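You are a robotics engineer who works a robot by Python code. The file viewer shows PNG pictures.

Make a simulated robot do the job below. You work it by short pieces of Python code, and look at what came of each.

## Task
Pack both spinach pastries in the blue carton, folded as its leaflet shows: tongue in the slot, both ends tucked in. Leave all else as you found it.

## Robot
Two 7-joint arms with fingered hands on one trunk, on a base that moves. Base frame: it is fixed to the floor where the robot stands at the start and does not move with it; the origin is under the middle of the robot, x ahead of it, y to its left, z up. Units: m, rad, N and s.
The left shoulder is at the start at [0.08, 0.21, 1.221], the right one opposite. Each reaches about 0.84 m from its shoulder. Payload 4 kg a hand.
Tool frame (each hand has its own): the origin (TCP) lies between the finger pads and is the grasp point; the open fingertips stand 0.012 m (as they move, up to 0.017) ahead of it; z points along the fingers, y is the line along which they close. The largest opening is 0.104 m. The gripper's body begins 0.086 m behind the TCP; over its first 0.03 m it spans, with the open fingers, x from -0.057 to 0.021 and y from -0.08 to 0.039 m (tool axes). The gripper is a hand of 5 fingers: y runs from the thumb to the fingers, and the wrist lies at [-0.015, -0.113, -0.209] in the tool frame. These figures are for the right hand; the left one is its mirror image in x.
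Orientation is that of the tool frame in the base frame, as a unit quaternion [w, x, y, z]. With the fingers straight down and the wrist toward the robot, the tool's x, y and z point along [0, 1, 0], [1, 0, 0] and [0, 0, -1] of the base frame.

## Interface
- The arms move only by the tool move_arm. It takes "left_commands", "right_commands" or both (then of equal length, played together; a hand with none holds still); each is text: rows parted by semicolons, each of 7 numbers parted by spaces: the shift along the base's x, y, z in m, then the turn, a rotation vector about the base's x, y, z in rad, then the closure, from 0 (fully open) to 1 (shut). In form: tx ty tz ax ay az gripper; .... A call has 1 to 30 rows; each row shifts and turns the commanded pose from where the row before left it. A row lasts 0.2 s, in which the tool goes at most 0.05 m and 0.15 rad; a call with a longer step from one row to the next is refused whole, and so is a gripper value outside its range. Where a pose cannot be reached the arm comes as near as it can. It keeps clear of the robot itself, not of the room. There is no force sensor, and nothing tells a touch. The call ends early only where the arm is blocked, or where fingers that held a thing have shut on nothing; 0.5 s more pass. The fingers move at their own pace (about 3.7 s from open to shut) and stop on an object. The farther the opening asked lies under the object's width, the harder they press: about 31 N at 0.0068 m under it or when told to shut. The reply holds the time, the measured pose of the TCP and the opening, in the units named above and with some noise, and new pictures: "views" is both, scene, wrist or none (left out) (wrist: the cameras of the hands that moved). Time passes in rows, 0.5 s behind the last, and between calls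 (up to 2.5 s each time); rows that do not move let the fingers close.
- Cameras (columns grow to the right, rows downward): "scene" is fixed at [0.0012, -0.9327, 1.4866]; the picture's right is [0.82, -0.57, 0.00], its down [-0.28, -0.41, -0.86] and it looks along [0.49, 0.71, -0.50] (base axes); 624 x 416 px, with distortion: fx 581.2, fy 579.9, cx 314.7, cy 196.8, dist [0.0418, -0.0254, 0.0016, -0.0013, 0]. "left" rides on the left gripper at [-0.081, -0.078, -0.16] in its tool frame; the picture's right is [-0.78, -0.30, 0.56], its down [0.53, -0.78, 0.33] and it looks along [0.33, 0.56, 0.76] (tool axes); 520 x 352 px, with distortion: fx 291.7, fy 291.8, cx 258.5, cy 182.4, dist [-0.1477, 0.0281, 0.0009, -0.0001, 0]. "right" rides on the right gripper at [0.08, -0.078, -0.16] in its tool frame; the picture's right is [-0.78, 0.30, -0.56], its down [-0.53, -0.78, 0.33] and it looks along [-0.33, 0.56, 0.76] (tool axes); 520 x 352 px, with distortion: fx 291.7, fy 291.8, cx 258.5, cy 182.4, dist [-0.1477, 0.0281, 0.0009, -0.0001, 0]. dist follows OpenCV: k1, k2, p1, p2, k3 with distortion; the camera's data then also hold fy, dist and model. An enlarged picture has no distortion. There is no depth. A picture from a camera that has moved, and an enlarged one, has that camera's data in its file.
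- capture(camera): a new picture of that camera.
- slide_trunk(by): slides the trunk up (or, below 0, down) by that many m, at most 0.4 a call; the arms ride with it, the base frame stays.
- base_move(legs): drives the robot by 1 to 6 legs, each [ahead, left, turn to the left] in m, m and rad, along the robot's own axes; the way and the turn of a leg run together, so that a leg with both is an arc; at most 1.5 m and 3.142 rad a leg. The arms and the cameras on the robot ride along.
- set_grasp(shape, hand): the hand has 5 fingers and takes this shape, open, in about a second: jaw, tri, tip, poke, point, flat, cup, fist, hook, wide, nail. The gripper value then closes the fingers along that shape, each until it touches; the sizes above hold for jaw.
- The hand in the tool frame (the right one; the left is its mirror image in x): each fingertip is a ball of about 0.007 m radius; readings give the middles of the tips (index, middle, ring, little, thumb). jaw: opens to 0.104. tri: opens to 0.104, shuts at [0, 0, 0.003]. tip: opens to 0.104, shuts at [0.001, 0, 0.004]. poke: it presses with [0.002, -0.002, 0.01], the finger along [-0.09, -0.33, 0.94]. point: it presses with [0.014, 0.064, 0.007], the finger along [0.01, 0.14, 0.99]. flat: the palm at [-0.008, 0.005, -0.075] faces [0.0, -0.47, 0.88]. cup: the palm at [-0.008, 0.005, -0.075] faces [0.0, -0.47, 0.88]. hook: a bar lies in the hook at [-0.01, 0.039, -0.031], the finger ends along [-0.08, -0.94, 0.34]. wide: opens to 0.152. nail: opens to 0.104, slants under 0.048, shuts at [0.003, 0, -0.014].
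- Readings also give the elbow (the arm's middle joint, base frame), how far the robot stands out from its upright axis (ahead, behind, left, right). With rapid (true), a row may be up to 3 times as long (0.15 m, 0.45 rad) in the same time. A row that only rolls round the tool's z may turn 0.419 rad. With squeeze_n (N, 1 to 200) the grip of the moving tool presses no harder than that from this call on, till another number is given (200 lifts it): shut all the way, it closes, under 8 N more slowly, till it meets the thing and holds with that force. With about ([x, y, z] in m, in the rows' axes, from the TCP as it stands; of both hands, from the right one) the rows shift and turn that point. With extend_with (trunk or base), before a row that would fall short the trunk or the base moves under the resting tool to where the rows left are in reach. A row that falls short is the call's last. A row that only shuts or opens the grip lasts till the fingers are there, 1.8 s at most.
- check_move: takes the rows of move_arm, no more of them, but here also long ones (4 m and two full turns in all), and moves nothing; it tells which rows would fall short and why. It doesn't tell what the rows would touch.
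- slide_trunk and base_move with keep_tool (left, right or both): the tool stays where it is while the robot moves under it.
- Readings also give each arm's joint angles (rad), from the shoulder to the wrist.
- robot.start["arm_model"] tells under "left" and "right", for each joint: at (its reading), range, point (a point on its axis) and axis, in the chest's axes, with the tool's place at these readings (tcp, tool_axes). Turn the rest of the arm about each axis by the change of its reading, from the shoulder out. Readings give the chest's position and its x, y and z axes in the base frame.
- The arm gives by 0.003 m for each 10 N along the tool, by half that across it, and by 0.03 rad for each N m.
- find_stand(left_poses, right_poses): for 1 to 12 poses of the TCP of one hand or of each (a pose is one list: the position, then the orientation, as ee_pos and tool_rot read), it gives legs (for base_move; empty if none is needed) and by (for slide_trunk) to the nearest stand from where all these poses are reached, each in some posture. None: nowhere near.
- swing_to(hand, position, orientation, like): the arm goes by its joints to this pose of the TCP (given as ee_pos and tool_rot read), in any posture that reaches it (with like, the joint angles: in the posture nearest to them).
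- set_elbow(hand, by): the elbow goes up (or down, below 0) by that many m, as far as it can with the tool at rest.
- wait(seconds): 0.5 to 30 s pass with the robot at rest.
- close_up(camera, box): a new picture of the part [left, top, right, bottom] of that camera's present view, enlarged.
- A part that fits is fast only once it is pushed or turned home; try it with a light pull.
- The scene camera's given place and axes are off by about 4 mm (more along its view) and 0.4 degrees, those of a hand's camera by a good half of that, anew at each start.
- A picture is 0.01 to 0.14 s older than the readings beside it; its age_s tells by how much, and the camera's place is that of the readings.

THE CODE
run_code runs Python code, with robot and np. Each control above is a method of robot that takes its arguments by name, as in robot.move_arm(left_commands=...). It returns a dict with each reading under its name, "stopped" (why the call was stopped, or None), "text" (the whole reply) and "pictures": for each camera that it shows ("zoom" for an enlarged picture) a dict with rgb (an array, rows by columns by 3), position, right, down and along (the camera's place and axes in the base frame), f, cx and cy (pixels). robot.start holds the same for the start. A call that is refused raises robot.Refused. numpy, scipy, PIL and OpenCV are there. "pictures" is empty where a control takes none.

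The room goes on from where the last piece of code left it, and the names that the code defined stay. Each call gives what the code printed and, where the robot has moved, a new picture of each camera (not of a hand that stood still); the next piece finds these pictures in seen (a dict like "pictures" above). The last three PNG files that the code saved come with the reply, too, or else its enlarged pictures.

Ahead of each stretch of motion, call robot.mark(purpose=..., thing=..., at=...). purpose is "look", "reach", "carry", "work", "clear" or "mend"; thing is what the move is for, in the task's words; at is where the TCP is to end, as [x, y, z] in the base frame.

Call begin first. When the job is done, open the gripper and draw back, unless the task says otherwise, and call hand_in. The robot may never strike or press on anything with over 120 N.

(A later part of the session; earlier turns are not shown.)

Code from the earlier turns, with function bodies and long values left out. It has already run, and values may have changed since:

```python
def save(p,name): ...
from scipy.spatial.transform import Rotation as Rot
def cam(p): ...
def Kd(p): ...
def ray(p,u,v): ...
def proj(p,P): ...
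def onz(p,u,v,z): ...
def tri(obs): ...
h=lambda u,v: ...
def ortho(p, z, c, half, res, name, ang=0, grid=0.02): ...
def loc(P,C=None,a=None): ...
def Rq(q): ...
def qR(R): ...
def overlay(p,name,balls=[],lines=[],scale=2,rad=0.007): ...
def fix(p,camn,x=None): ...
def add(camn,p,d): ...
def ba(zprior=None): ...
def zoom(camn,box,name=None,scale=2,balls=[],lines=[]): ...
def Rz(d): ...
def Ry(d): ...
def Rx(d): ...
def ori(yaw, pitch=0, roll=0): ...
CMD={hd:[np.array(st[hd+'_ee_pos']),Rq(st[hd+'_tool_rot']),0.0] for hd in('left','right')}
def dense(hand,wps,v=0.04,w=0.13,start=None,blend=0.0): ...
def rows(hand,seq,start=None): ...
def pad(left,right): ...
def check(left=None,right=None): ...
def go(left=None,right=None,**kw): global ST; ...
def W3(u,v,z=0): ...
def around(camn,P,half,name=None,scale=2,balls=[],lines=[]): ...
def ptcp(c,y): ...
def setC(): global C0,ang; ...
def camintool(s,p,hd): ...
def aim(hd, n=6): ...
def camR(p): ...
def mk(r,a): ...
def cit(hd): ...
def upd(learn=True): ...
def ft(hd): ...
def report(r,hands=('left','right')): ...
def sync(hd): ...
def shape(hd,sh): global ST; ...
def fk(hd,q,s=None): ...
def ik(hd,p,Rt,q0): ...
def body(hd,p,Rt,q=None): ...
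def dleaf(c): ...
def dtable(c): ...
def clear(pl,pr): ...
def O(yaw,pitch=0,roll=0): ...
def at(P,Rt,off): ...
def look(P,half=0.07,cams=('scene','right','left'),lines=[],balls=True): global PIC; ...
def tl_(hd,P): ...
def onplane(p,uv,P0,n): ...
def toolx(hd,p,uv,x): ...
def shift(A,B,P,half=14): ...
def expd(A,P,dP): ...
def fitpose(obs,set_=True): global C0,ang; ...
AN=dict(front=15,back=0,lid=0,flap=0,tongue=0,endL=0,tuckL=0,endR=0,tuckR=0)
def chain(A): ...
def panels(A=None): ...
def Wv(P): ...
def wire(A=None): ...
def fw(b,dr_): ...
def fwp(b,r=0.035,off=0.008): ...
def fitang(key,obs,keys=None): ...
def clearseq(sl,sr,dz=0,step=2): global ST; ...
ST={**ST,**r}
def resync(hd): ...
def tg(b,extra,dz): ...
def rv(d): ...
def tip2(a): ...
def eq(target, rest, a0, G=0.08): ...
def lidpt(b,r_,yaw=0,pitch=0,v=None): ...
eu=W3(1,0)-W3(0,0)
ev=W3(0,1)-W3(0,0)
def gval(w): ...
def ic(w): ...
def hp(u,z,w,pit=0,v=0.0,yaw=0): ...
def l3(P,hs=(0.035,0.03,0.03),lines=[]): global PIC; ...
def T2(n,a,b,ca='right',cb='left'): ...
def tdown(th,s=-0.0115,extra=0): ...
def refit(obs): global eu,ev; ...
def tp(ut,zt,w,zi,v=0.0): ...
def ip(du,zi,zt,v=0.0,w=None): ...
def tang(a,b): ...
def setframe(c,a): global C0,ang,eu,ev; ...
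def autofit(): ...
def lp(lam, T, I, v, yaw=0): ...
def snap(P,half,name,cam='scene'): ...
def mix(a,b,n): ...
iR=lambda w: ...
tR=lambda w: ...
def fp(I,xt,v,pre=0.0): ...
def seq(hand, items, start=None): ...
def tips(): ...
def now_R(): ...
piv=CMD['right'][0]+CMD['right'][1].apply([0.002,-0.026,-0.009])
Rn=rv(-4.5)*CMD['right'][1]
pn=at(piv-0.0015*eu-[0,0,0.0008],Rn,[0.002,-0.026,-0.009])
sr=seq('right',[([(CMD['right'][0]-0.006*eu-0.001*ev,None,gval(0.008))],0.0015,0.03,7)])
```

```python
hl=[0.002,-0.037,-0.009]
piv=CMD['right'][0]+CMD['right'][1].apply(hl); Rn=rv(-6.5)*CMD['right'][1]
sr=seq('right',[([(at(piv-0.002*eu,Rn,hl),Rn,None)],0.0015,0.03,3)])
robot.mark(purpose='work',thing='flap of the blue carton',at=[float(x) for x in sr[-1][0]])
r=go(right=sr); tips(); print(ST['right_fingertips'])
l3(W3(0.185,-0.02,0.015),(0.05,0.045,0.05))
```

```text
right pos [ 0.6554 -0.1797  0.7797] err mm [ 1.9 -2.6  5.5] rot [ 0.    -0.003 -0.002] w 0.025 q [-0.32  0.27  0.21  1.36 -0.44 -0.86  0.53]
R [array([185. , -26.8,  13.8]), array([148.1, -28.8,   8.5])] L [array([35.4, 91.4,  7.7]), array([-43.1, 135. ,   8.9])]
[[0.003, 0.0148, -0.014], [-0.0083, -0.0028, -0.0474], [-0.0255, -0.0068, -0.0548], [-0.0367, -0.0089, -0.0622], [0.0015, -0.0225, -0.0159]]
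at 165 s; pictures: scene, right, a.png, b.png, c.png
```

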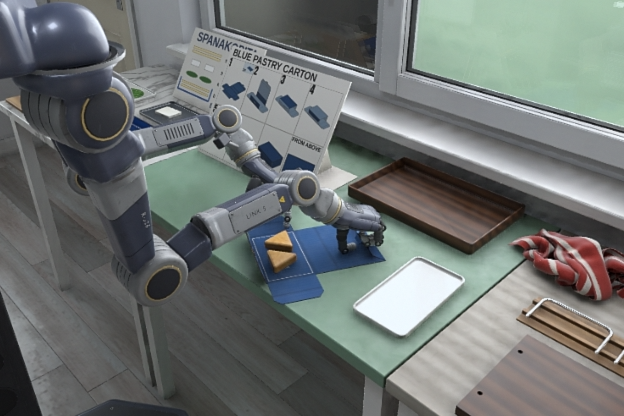

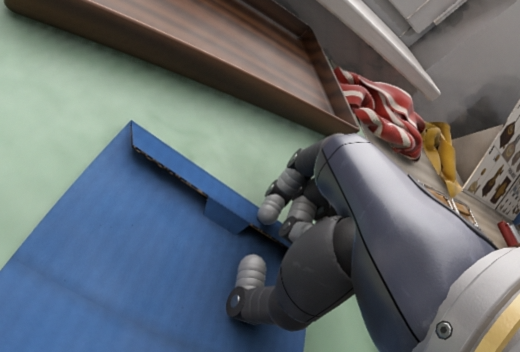

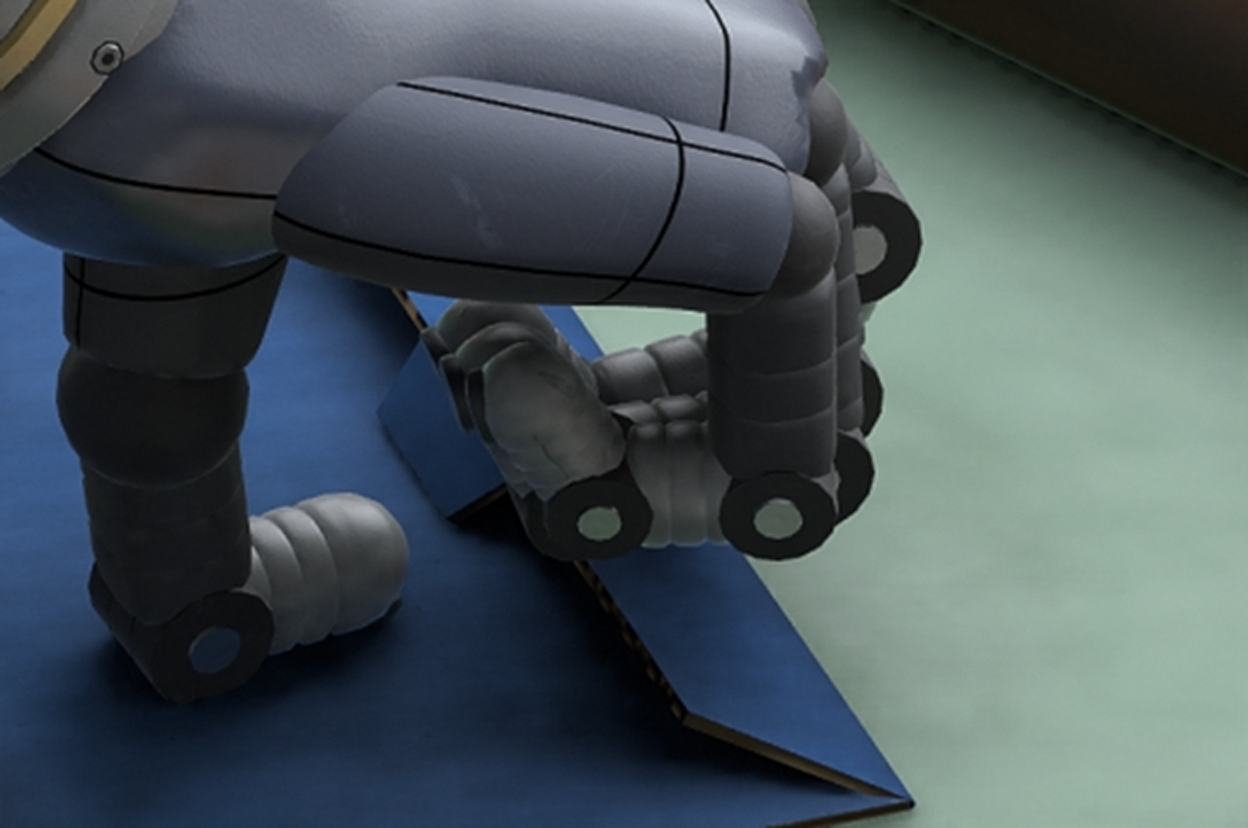

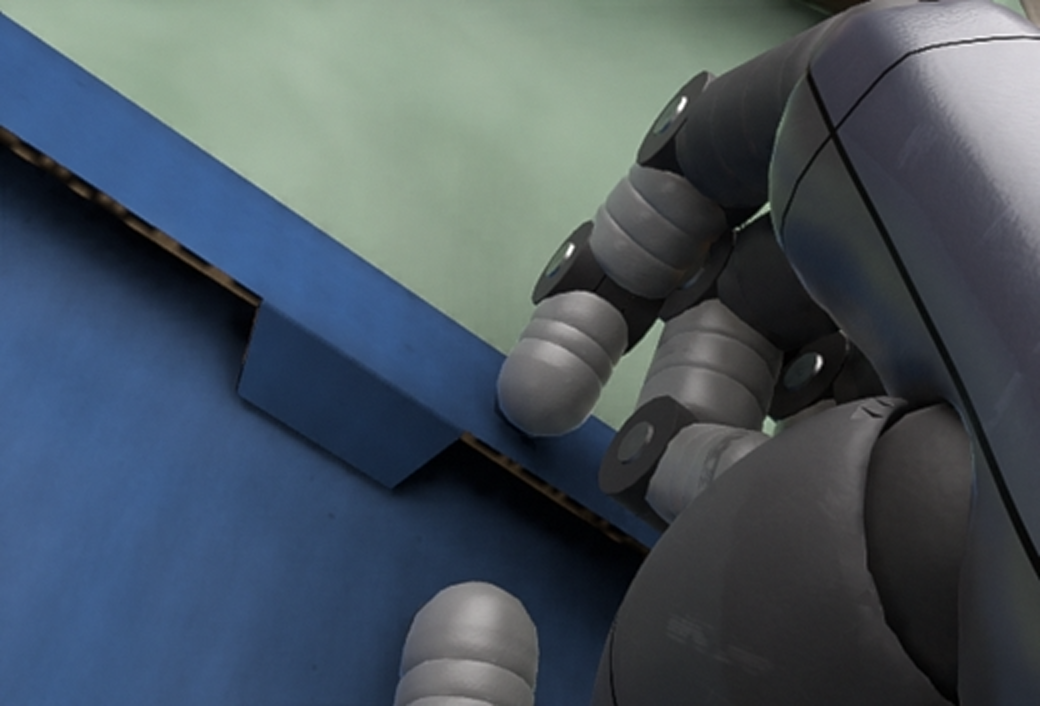

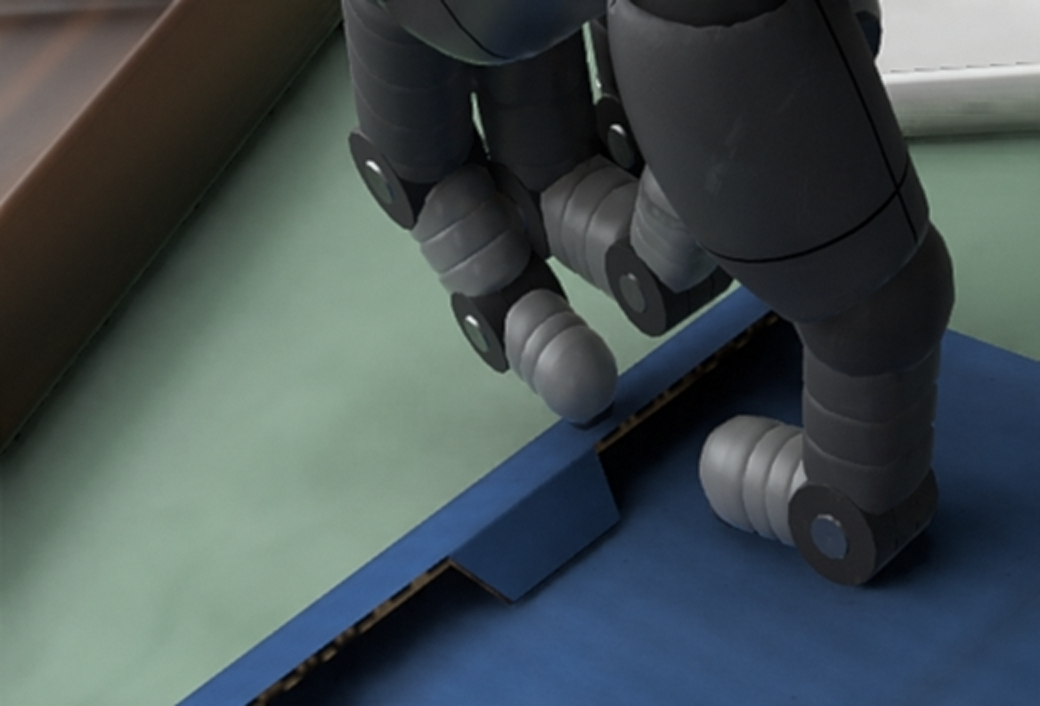

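```python
pS=PIC['scene']; autofit()
tang(loc(onplane(pS,(912,801),W3(0,-0.0797,0),ev)),loc(onplane(pS,(688,711),W3(0,-0.068,0),ev)))
iL=lambda w:np.array([0.0,w/2+0.0066,0.004]); tL=lambda w:np.array([0.0,-(w/2+0.0068),0.0035])
def two(I,T,roll):
    d=np.array(I)-np.array(T); L=np.linalg.norm(d); w=L-0.0134
    Rq_=O(np.degrees(np.arctan2(d[1],d[0])),np.degrees(np.arcsin(d[2]/L)),0)*Rot.from_euler('y',ROLLS*roll,degrees=True)
    return (at(W3(*I),Rq_,iL(w)),Rq_,gval(w))
ROLLS=1 if (O(0,0,0)*Rot.from_euler('y',20,degrees=True)*O(0,0,20).inv()).magnitude()<0.01 else -1
print(ROLLS)
def wallpt(phi,r,v,off=0.008):
    b=np.radians(phi); return [-0.0497-r*np.cos(b)-off*np.sin(b),v,-0.001+r*np.sin(b)-off*np.cos(b)]
def lidpt(b,l,d,off=0.008):
    b_,a=np.radians(b),np.radians(b+l)
    return np.array([0.0497+0.0447*np.cos(b_)+d*np.cos(a)+off*np.sin(a),-0.001+0.0447*np.sin(b_)+d*np.sin(a)-off*np.cos(a)])
hk=np.array([0.004,0.027,-0.011])
for rollL in(-30,-38):
  PL=two([0.036,0.092,0.007],wallpt(103,0.027,0.074),rollL)
  for yawR,rollR,vv in((25,10,-0.02),(35,15,-0.03)):
    print(rollL,yawR,rollR,vv)
    sr=[]
    for b,l,d,k in((0,10,0.087,0),(25,35,0.082,0.4),(55,50,0.076,0.8),(80,60,0.072,1),(92,70,0.07,1),(90,90,0.07,1)):
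        q=lidpt(b,l,d); Rq_=O(yawR*k,10*k,rollR*k); sr.append((at(W3(q[0],vv,q[1]),Rq_,hk),Rq_,0))
    clearseq([PL],sr,step=1)
```

```text
score 39.55278555191434
moved (u,v) mm [-1.1  0.6] turn -0.69
[ 0.497  -0.1007  0.7825] -17.27
angle 157.3 len 0.0263
1
-30 25 10 -0.02
 0 | [-0.3  0.2 -0.1  1.6  0.3 -1.2  0.4] e0.000 leaf 0.100 tab 0.052 | [-0.3  0.4  0.2  1.3 -0.3 -1.1  0.4] e0.000 leaf 0.144 tab 0.064 | btw 0.060 0 3
 1 | [-0.3  0.2 -0.1  1.6  0.3 -1.2  0.4] e0.000 leaf 0.100 tab 0.052 | [-0.3  0.2  0.2  1.7 -0.1 -1.2  0.2] e0.000 leaf 0.222 tab 0.137 | btw 0.017 0 0
 2 | [-0.3  0.2 -0.1  1.6  0.3 -1.2  0.4] e0.000 leaf 0.100 tab 0.052 | [-0.3 -0.   0.2  2.   0.1 -1.2  0.1] e0.000 leaf 0.255 tab 0.158 | btw 0.044 0 0
 3 | [-0.3  0.2 -0.1  1.6  0.3 -1.2  0.4] e0.000 leaf 0.100 tab 0.052 | [-0.3 -0.3  0.2  2.1  0.2 -1.   0.1] e0.000 leaf 0.275 tab 0.139 | btw 0.083 0 0
 4 | [-0.3  0.2 -0.1  1.6  0.3 -1.2  0.4] e0.000 leaf 0.100 tab 0.052 | [-0.3 -0.4  0.1  2.1  0.1 -0.9  0.1] e0.000 leaf 0.276 tab 0.117 | btw 0.098 0 0
 5 | [-0.3  0.2 -0.1  1.6  0.3 -1.2  0.4] e0.000 leaf 0.100 tab 0.052 | [-0.3 -0.4  0.1  2.1  0.1 -0.8  0.1] e0.000 leaf 0.269 tab 0.096 | btw 0.102 0 0
-30 35 15 -0.03
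 0 | [-0.3  0.2 -0.1  1.6  0.3 -1.2  0.4] e0.000 leaf 0.100 tab 0.052 | [-0.3  0.3  0.2  1.4 -0.3 -1.1  0.4] e0.000 leaf 0.152 tab 0.064 | btw 0.068 0 3
 1 | [-0.3  0.2 -0.1  1.6  0.3 -1.2  0.4] e0.000 leaf 0.100 tab 0.052 | [-0.2  0.2  0.2  1.7  0.  -1.2  0.1] e0.000 leaf 0.234 tab 0.136 | btw 0.036 0 0
 2 | [-0.3  0.2 -0.1  1.6  0.3 -1.2  0.4] e0.000 leaf 0.100 tab 0.052 | [-0.2  0.   0.3  2.   0.4 -1.3 -0.2] e0.000 leaf 0.268 tab 0.155 | btw 0.080 0 0
 3 | [-0.3  0.2 -0.1  1.6  0.3 -1.2  0.4] e0.000 leaf 0.100 tab 0.052 | [-0.2 -0.2  0.3  2.1  0.6 -1.2 -0.3] e0.000 leaf 0.285 tab 0.135 | btw 0.115 0 8
 4 | [-0.3  0.2 -0.1  1.6  0.3 -1.2  0.4] e0.000 leaf 0.100 tab 0.052 | [-0.2 -0.3  0.3  2.1  0.6 -1.1 -0.3] e0.000 leaf 0.286 tab 0.113 | btw 0.119 0 8
 5 | [-0.3  0.2 -0.1  1.6  0.3 -1.2  0.4] e0.000 leaf 0.100 tab 0.052 | [-0.2 -0.4  0.2  2.   0.6 -1.  -0.4] e0.000 leaf 0.279 tab 0.092 | btw 0.129 0 8
-38 25 10 -0.02
 0 | [-0.2  0.1 -0.1  1.6  0.5 -1.1  0.4] e0.000 leaf 0.095 tab 0.040 | [-0.3  0.4  0.2  1.3 -0.3 -1.1  0.4] e0.000 leaf 0.144 tab 0.064 | btw 0.076 8 0
 1 | [-0.2  0.1 -0.1  1.6  0.5 -1.1  0.4] e0.000 leaf 0.095 tab 0.040 | [-0.3  0.2  0.2  1.7 -0.1 -1.2  0.2] e0.000 leaf 0.222 tab 0.137 | btw 0.042 0 0
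 2 | [-0.2  0.1 -0.1  1.6  0.5 -1.1  0.4] e0.000 leaf 0.095 tab 0.040 | [-0.3 -0.   0.2  2.   0.1 -1.2  0.1] e0.000 leaf 0.255 tab 0.158 | btw 0.067 0 0
 3 | [-0.2  0.1 -0.1  1.6  0.5 -1.1  0.4] e0.000 leaf 0.095 tab 0.040 | [-0.3 -0.3  0.2  2.1  0.2 -1.   0.1] e0.000 leaf 0.275 tab 0.139 | btw 0.102 0 0
 4 | [-0.2  0.1 -0.1  1.6  0.5 -1.1  0.4] e0.000 leaf 0.095 tab 0.040 | [-0.3 -0.4  0.1  2.1  0.1 -0.9  0.1] e0.000 leaf 0.276 tab 0.117 | btw 0.113 0 0
 5 | [-0.2  0.1 -0.1  1.6  0.5 -1.1  0.4] e0.000 leaf 0.095 tab 0.040 | [-0.3 -0.4  0.1  2.1  0.1 -0.8  0.1] e0.000 leaf 0.269 tab 0.096 | btw 0.117 0 0
-38 35 15 -0.03
 0 | [-0.2  0.1 -0.1  1.6  0.5 -1.1  0.4] e0.000 leaf 0.095 tab 0.040 | [-0.3  0.3  0.2  1.4 -0.3 -1.1  0.4] e0.000 leaf 0.152 tab 0.064 | btw 0.082 8 0
 1 | [-0.2  0.1 -0.1  1.6  0.5 -1.1  0.4] e0.000 leaf 0.095 tab 0.040 | [-0.2  0.2  0.2  1.7  0.  -1.2  0.1] e0.000 leaf 0.234 tab 0.136 | btw 0.062 0 0
 2 | [-0.2  0.1 -0.1  1.6  0.5 -1.1  0.4] e0.000 leaf 0.095 tab 0.040 | [-0.2  0.   0.3  2.   0.4 -1.3 -0.2] e0.000 leaf 0.268 tab 0.155 | btw 0.105 0 0
 3 | [-0.2  0.1 -0.1  1.6  0.5 -1.1  0.4] e0.000 leaf 0.095 tab 0.040 | [-0.2 -0.2  0.3  2.1  0.6 -1.2 -0.3] e0.000 leaf 0.285 tab 0.135 | btw 0.139 0 0
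 4 | [-0.2  0.1 -0.1  1.6  0.5 -1.1  0.4] e0.000 leaf 0.095 tab 0.040 | [-0.2 -0.3  0.3  2.1  0.6 -1.1 -0.3] e0.000 leaf 0.286 tab 0.113 | btw 0.142 0 8
 5 | [-0.2  0.1 -0.1  1.6  0.5 -1.1  0.4] e0.000 leaf 0.095 tab 0.040 | [-0.2 -0.4  0.2  2.   0.6 -1.  -0.4] e0.000 leaf 0.279 tab 0.092 | btw 0.149 0 0
at 165 s; pictures: d.png
```

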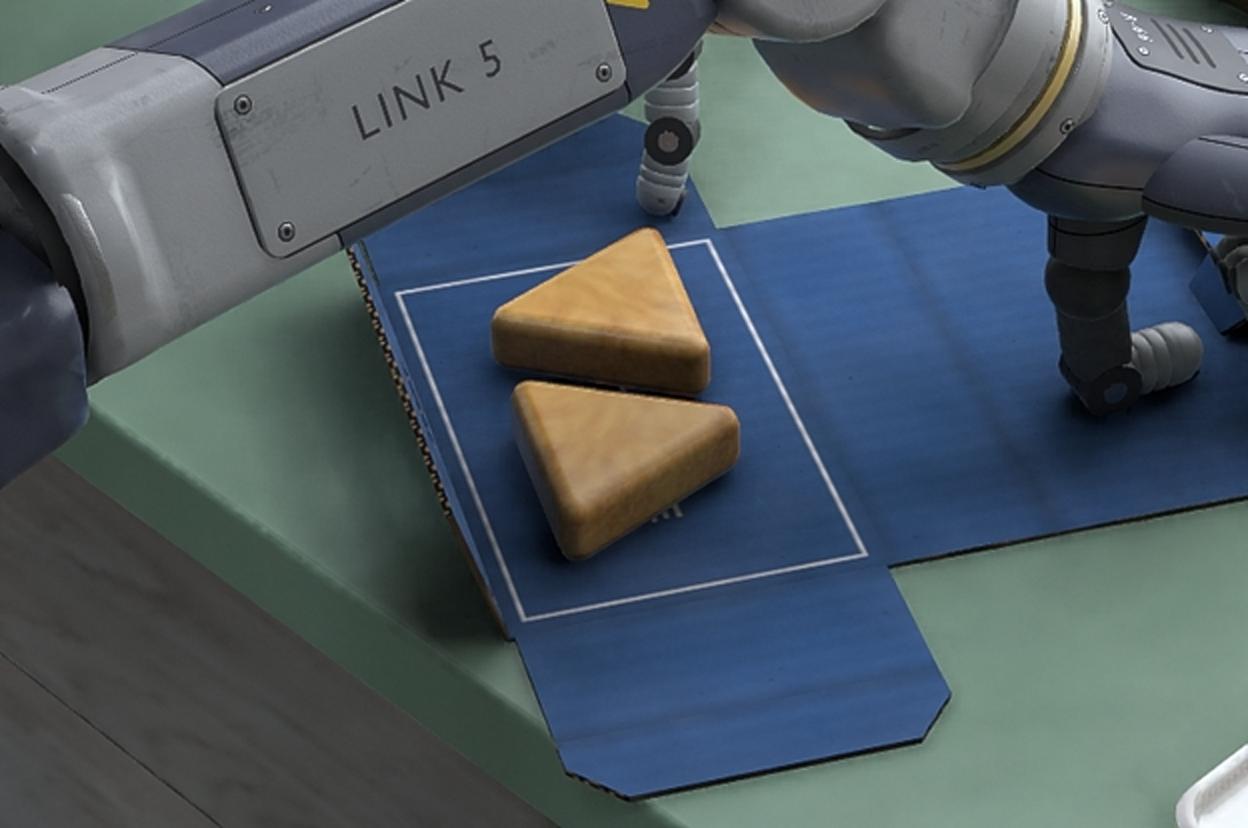

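```python
PL=two([0.036,0.093,0.007],wallpt(103,0.031,0.0745),-38)
print(PL[2])
def off(P,du=0,dv=0,dz=0): return (P[0]+du*eu+dv*ev+np.array([0,0,dz]),P[1],P[2])
mid=two([0.020,0.094,0.022],[-0.069,0.112,0.033],-34)
sl=seq('left',[([off(CMD['left'],dz=0.018)],0.009,0.1,0),([(mid[0],mid[1],PL[2]),off(PL,-0.034,0.016,0.009),off(PL,-0.031,0,0.007)],0.012,0.11,1)])
for p,R_,g in sl: w=(1-g)*0.1035; print((loc(p+R_.apply(iL(w)))*1000).round(0),(loc(p+R_.apply(tL(w)))*1000).round(0),(loc(p+R_.apply([0.047,0.015,-0.042]))*1000).round(0))
clearseq(sl+[off(PL,-0.015,0,0.005),off(PL,0,0,-0.005)],None,step=2); check(left=sl)
```

```text
0.24371167111899972
[35. 92.  8.] [-40. 132.  10.] [ 40. 159.  30.]
[35. 92. 17.] [-40. 132.  19.] [ 40. 159.  39.]
[31. 92. 18.] [-49. 126.  23.] [ 30. 161.  39.]
[27. 93. 20.] [-58. 120.  27.] [ 19. 162.  38.]
[22. 94. 22.] [-66. 114.  32.] [  8. 163.  38.]
[18. 96. 21.] [-72. 109.  34.] [ -2. 165.  36.]
[ 14. 100.  20.] [-76. 104.  36.] [-12. 166.  35.]
[ 10. 104.  18.] [-80.  99.  38.] [-22. 167.  33.]
[  5. 107.  17.] [-83.  94.  39.] [-33. 167.  32.]
[  3. 104.  15.] [-84.  86.  40.] [-38. 162.  31.]
[ 5. 93. 14.] [-81.  75.  38.] [-36. 151.  29.]
[ 5. 93. 14.] [-81.  75.  38.] [-36. 151.  29.]
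 0 | [-0.1  0.3 -0.1  1.3  0.7 -1.4 -0.5] e0.000 leaf 0.065 tab 0.054 | [-0.3  0.3  0.2  1.3 -0.4 -0.8  0.5] e0.000 leaf 0.147 tab 0.051 | btw 0.045 8 0
 2 | [-0.1  0.3 -0.   1.4  0.7 -1.4 -0.4] e0.000 leaf 0.074 tab 0.062 | [-0.3  0.3  0.2  1.3 -0.4 -0.8  0.5] e0.000 leaf 0.147 tab 0.051 | btw 0.044 8 0
 4 | [-0.1  0.2 -0.   1.5  0.7 -1.4 -0.2] e0.000 leaf 0.087 tab 0.059 | [-0.3  0.3  0.2  1.3 -0.4 -0.8  0.5] e0.000 leaf 0.147 tab 0.051 | btw 0.054 8 0
 6 | [-0.1  0.2 -0.   1.6  0.6 -1.3  0.1] e0.000 leaf 0.100 tab 0.055 | [-0.3  0.3  0.2  1.3 -0.4 -0.8  0.5] e0.000 leaf 0.147 tab 0.051 | btw 0.067 8 0
 8 | [-0.2  0.1 -0.   1.7  0.5 -1.3  0.3] e0.000 leaf 0.114 tab 0.051 | [-0.3  0.3  0.2  1.3 -0.4 -0.8  0.5] e0.000 leaf 0.147 tab 0.051 | btw 0.080 8 0
10 | [-0.2  0.1 -0.1  1.7  0.5 -1.2  0.4] e0.000 leaf 0.122 tab 0.048 | [-0.3  0.3  0.2  1.3 -0.4 -0.8  0.5] e0.000 leaf 0.147 tab 0.051 | btw 0.071 8 0
12 | [-0.2  0.1 -0.1  1.6  0.5 -1.2  0.4] e0.000 leaf 0.108 tab 0.046 | [-0.3  0.3  0.2  1.3 -0.4 -0.8  0.5] e0.000 leaf 0.147 tab 0.051 | btw 0.064 8 0
13 | [-0.2  0.2 -0.1  1.5  0.5 -1.2  0.4] e0.000 leaf 0.092 tab 0.036 | [-0.3  0.3  0.2  1.3 -0.4 -0.8  0.5] e0.000 leaf 0.147 tab 0.051 | btw 0.064 8 0
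12 rows: every row is in reach
left fingertips at the last pose, as now bent (base frame): [[0.528, -0.013, 0.797], [0.494, 0.029, 0.843], [0.491, 0.047, 0.84], [0.491, 0.061, 0.839], [0.442, -0.005, 0.821]]
at 165 s; pictures: scene
```

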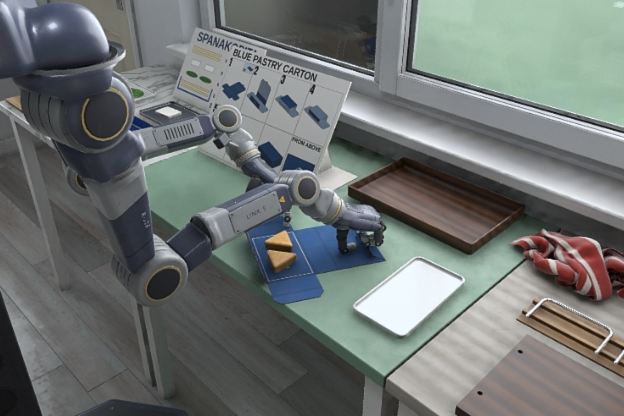

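```python
sl=seq('left',[([off(CMD['left'],dz=0.018)],0.009,0.1,0),([(mid[0],mid[1],PL[2]),off(PL,-0.034,0.016,0.009),off(PL,-0.030,0,0.006)],0.012,0.11,0),
               ([off(PL,-0.020,0,0.005),off(PL,0,0,0.004)],0.005,0.1,1),([off(PL,0.001,0,-0.006)],0.004,0.1,0)])
robot.mark(purpose='work',thing='front wall of the blue carton',at=[float(x) for x in sl[-1][0]])
r=go(left=sl); autofit(); tips(); print(ST['left_fingertips'])
AN.update(front=101,flap=157)
l3(W3(-0.02,0.05,0.02),(0.08,0,0.07),lines=wire())
```

```text
left pos [ 0.518  -0.0157  0.8033] err mm [1.  0.8 4.8] rot [-0.005 -0.024  0.001] w 0.0751 q [-0.21  0.14 -0.05  1.56  0.48 -1.15  0.4 ]
score 28.21348964693437
moved (u,v) mm [-0.1  0.4] turn -0.17
[ 0.497  -0.1003  0.7825] -17.45
R [array([187.8, -24.8,  13.8]), array([149.5, -26. ,   8.5])] L [array([37. , 93.4,  8.4]), array([-51.1,  74.9,  30.5])]
[[-0.001, 0.0445, 0.0032], [0.0095, -0.0037, -0.047], [0.025, -0.0066, -0.0548], [0.0372, -0.0083, -0.0625], [-0.0005, -0.0482, 0.0028]]
at 170 s; pictures: scene, left, d.png, a.png, c.png
```

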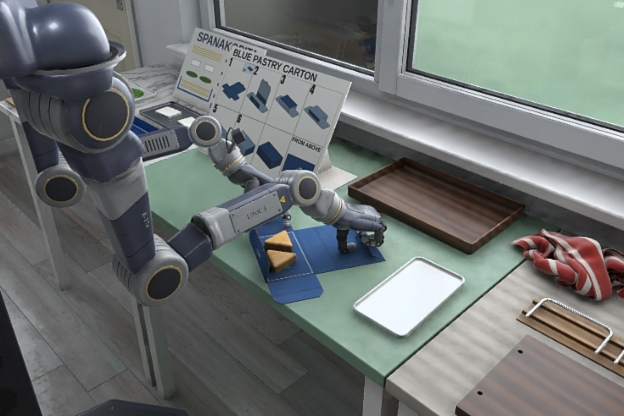

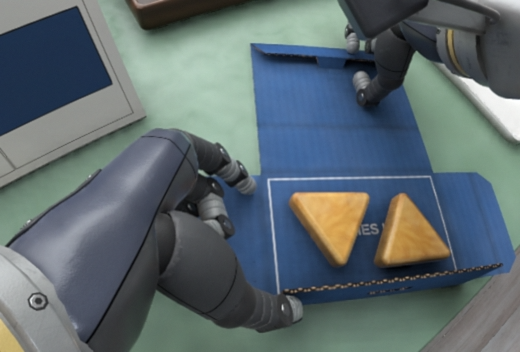

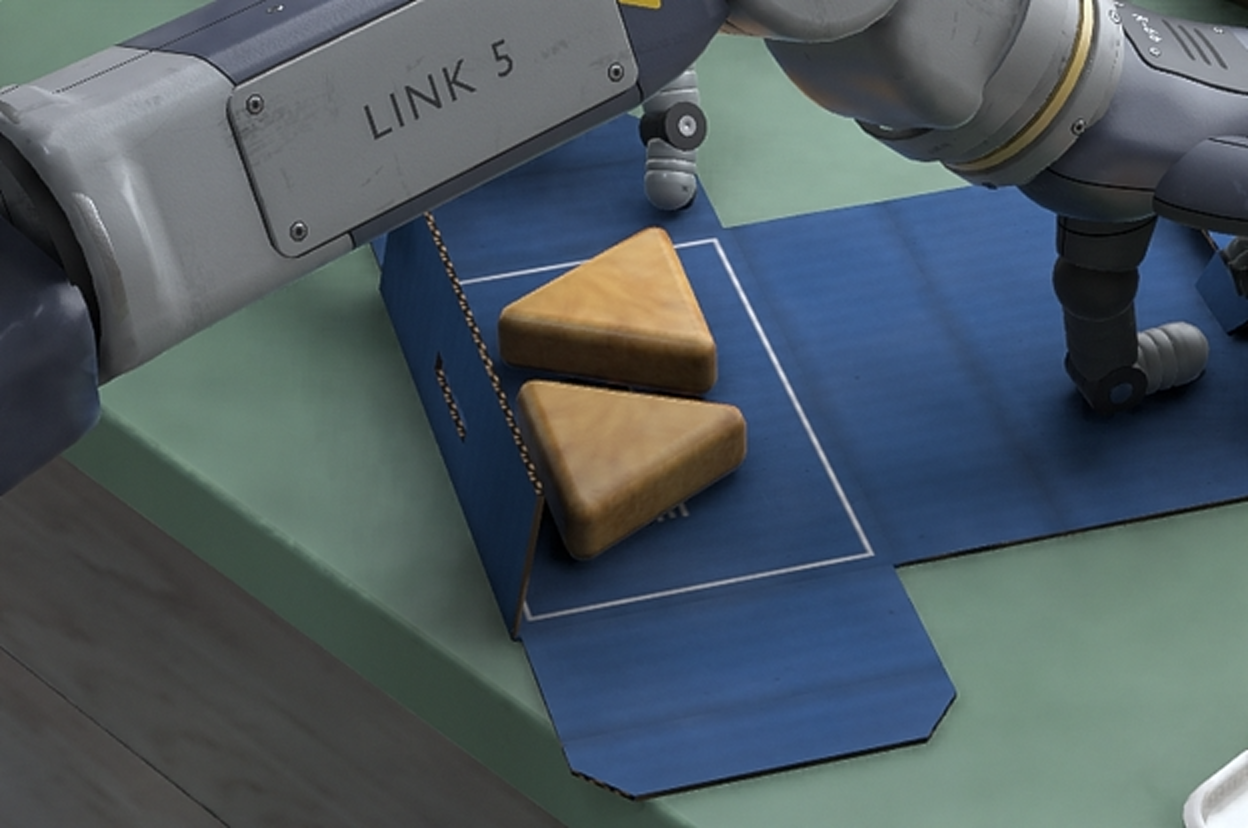

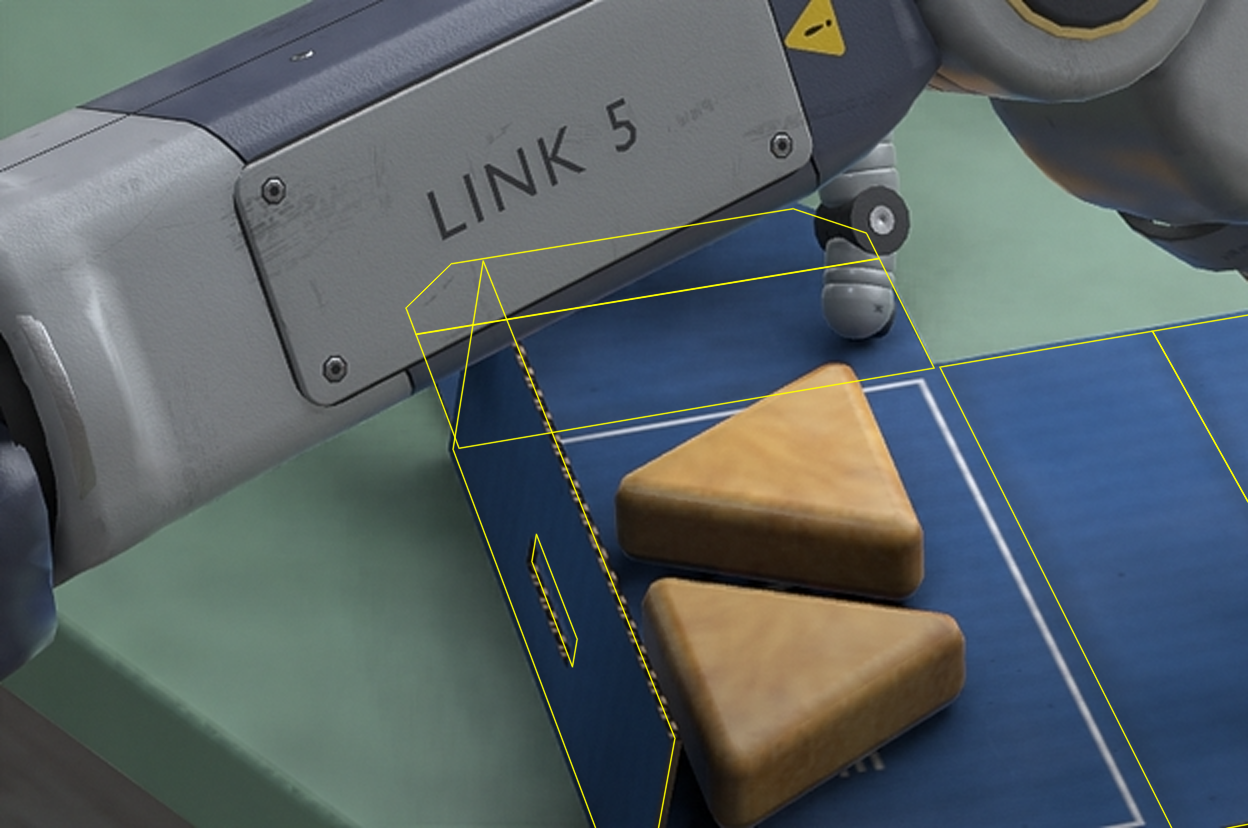

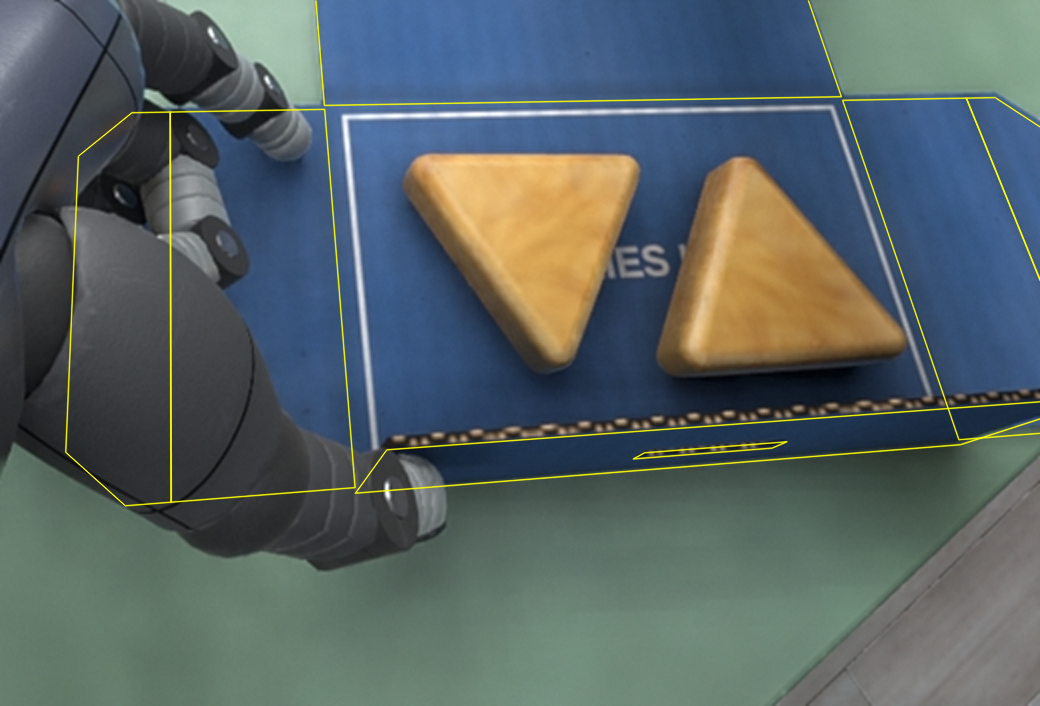

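```python
a,b=now_R(); vv=-0.025
P1=fp((13,23),-47,vv,-0.001); print()
Rh=O(0,0,0)
sr=seq('right',[([P1],0.004,0.05,1),([off(P1,0.002,0,0.042),(W3(0.205,-0.02,0.070),Rh,0.3)],0.016,0.1,0)])
clearseq(None,sr,step=4)
robot.mark(purpose='clear',thing='flap of the blue carton',at=[float(x) for x in sr[-1][0]])
r=go(right=sr,squeeze_n=30)
robot.mark(purpose='reach',thing='lid of the blue carton',at=[float(x) for x in sr[-1][0]])
shape('right','hook'); print(ST['right_fingertips'],CMD['right'][2]); tips()
autofit()
AN.update(front=102,lid=10,flap=92)
l3(W3(0.20,-0.01,0.045),(0.08,0.07,0.08),lines=wire())
```

```text
cmd index [-16.  -24.2   6.8] thumb [-39.5 -24.9   4.1] w 0.008
pitch 14.6 w 45.9 | 
 0 | [-0.2  0.2 -0.1  1.5  0.5 -1.2  0.4] e0.000 leaf 0.090 tab 0.035 | [-0.3  0.3  0.2  1.3 -0.5 -0.8  0.5] e0.000 leaf 0.146 tab 0.053 | btw 0.064 8 0
 4 | [-0.2  0.2 -0.1  1.5  0.5 -1.2  0.4] e0.000 leaf 0.090 tab 0.035 | [-0.3  0.3  0.2  1.3 -0.5 -0.8  0.6] e0.000 leaf 0.144 tab 0.057 | btw 0.065 8 0
 8 | [-0.2  0.2 -0.1  1.5  0.5 -1.2  0.4] e0.000 leaf 0.090 tab 0.035 | [-0.3  0.3  0.2  1.4 -0.5 -0.9  0.6] e0.000 leaf 0.149 tab 0.074 | btw 0.067 0 0
12 | [-0.2  0.2 -0.1  1.5  0.5 -1.2  0.4] e0.000 leaf 0.090 tab 0.035 | [-0.3  0.4  0.2  1.4 -0.4 -1.1  0.4] e0.000 leaf 0.157 tab 0.118 | btw 0.076 0 0
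15 | [-0.2  0.2 -0.1  1.5  0.5 -1.2  0.4] e0.000 leaf 0.090 tab 0.035 | [-0.3  0.6  0.2  1.3 -0.3 -1.2  0.3] e0.000 leaf 0.151 tab 0.138 | btw 0.107 0 16
right pos [ 0.6867 -0.1823  0.8528] err mm [ 0.1 -1.4  0.3] rot [-0.004 -0.002 -0.001] w 0.0718 q [-0.26  0.57  0.23  1.3  -0.34 -1.24  0.34]
right hook [[0.0085, 0.0355, -0.0154], [-0.0114, 0.0382, -0.0074], [-0.0288, 0.0323, -0.0153], [-0.0469, 0.0241, -0.0296], [0.0479, 0.0505, -0.0432]] 0.04
[[0.0085, 0.0355, -0.0154], [-0.0114, 0.0382, -0.0074], [-0.0288, 0.0323, -0.0153], [-0.0469, 0.0241, -0.0296], [0.0479, 0.0505, -0.0432]] 0.0
R [array([241.5, -13.1,  85.8]), array([256.5,  26.3, 113.5])] L [array([39.9, 92.8,  8.8]), array([-49.6,  74. ,  31.3])]
score 29.544826626598947
moved (u,v) mm [4.  0.9] turn -0.12
[ 0.5011 -0.1006  0.7825] -17.57
at 175 s; pictures: scene, right, left, a.png, b.png, c.png
```

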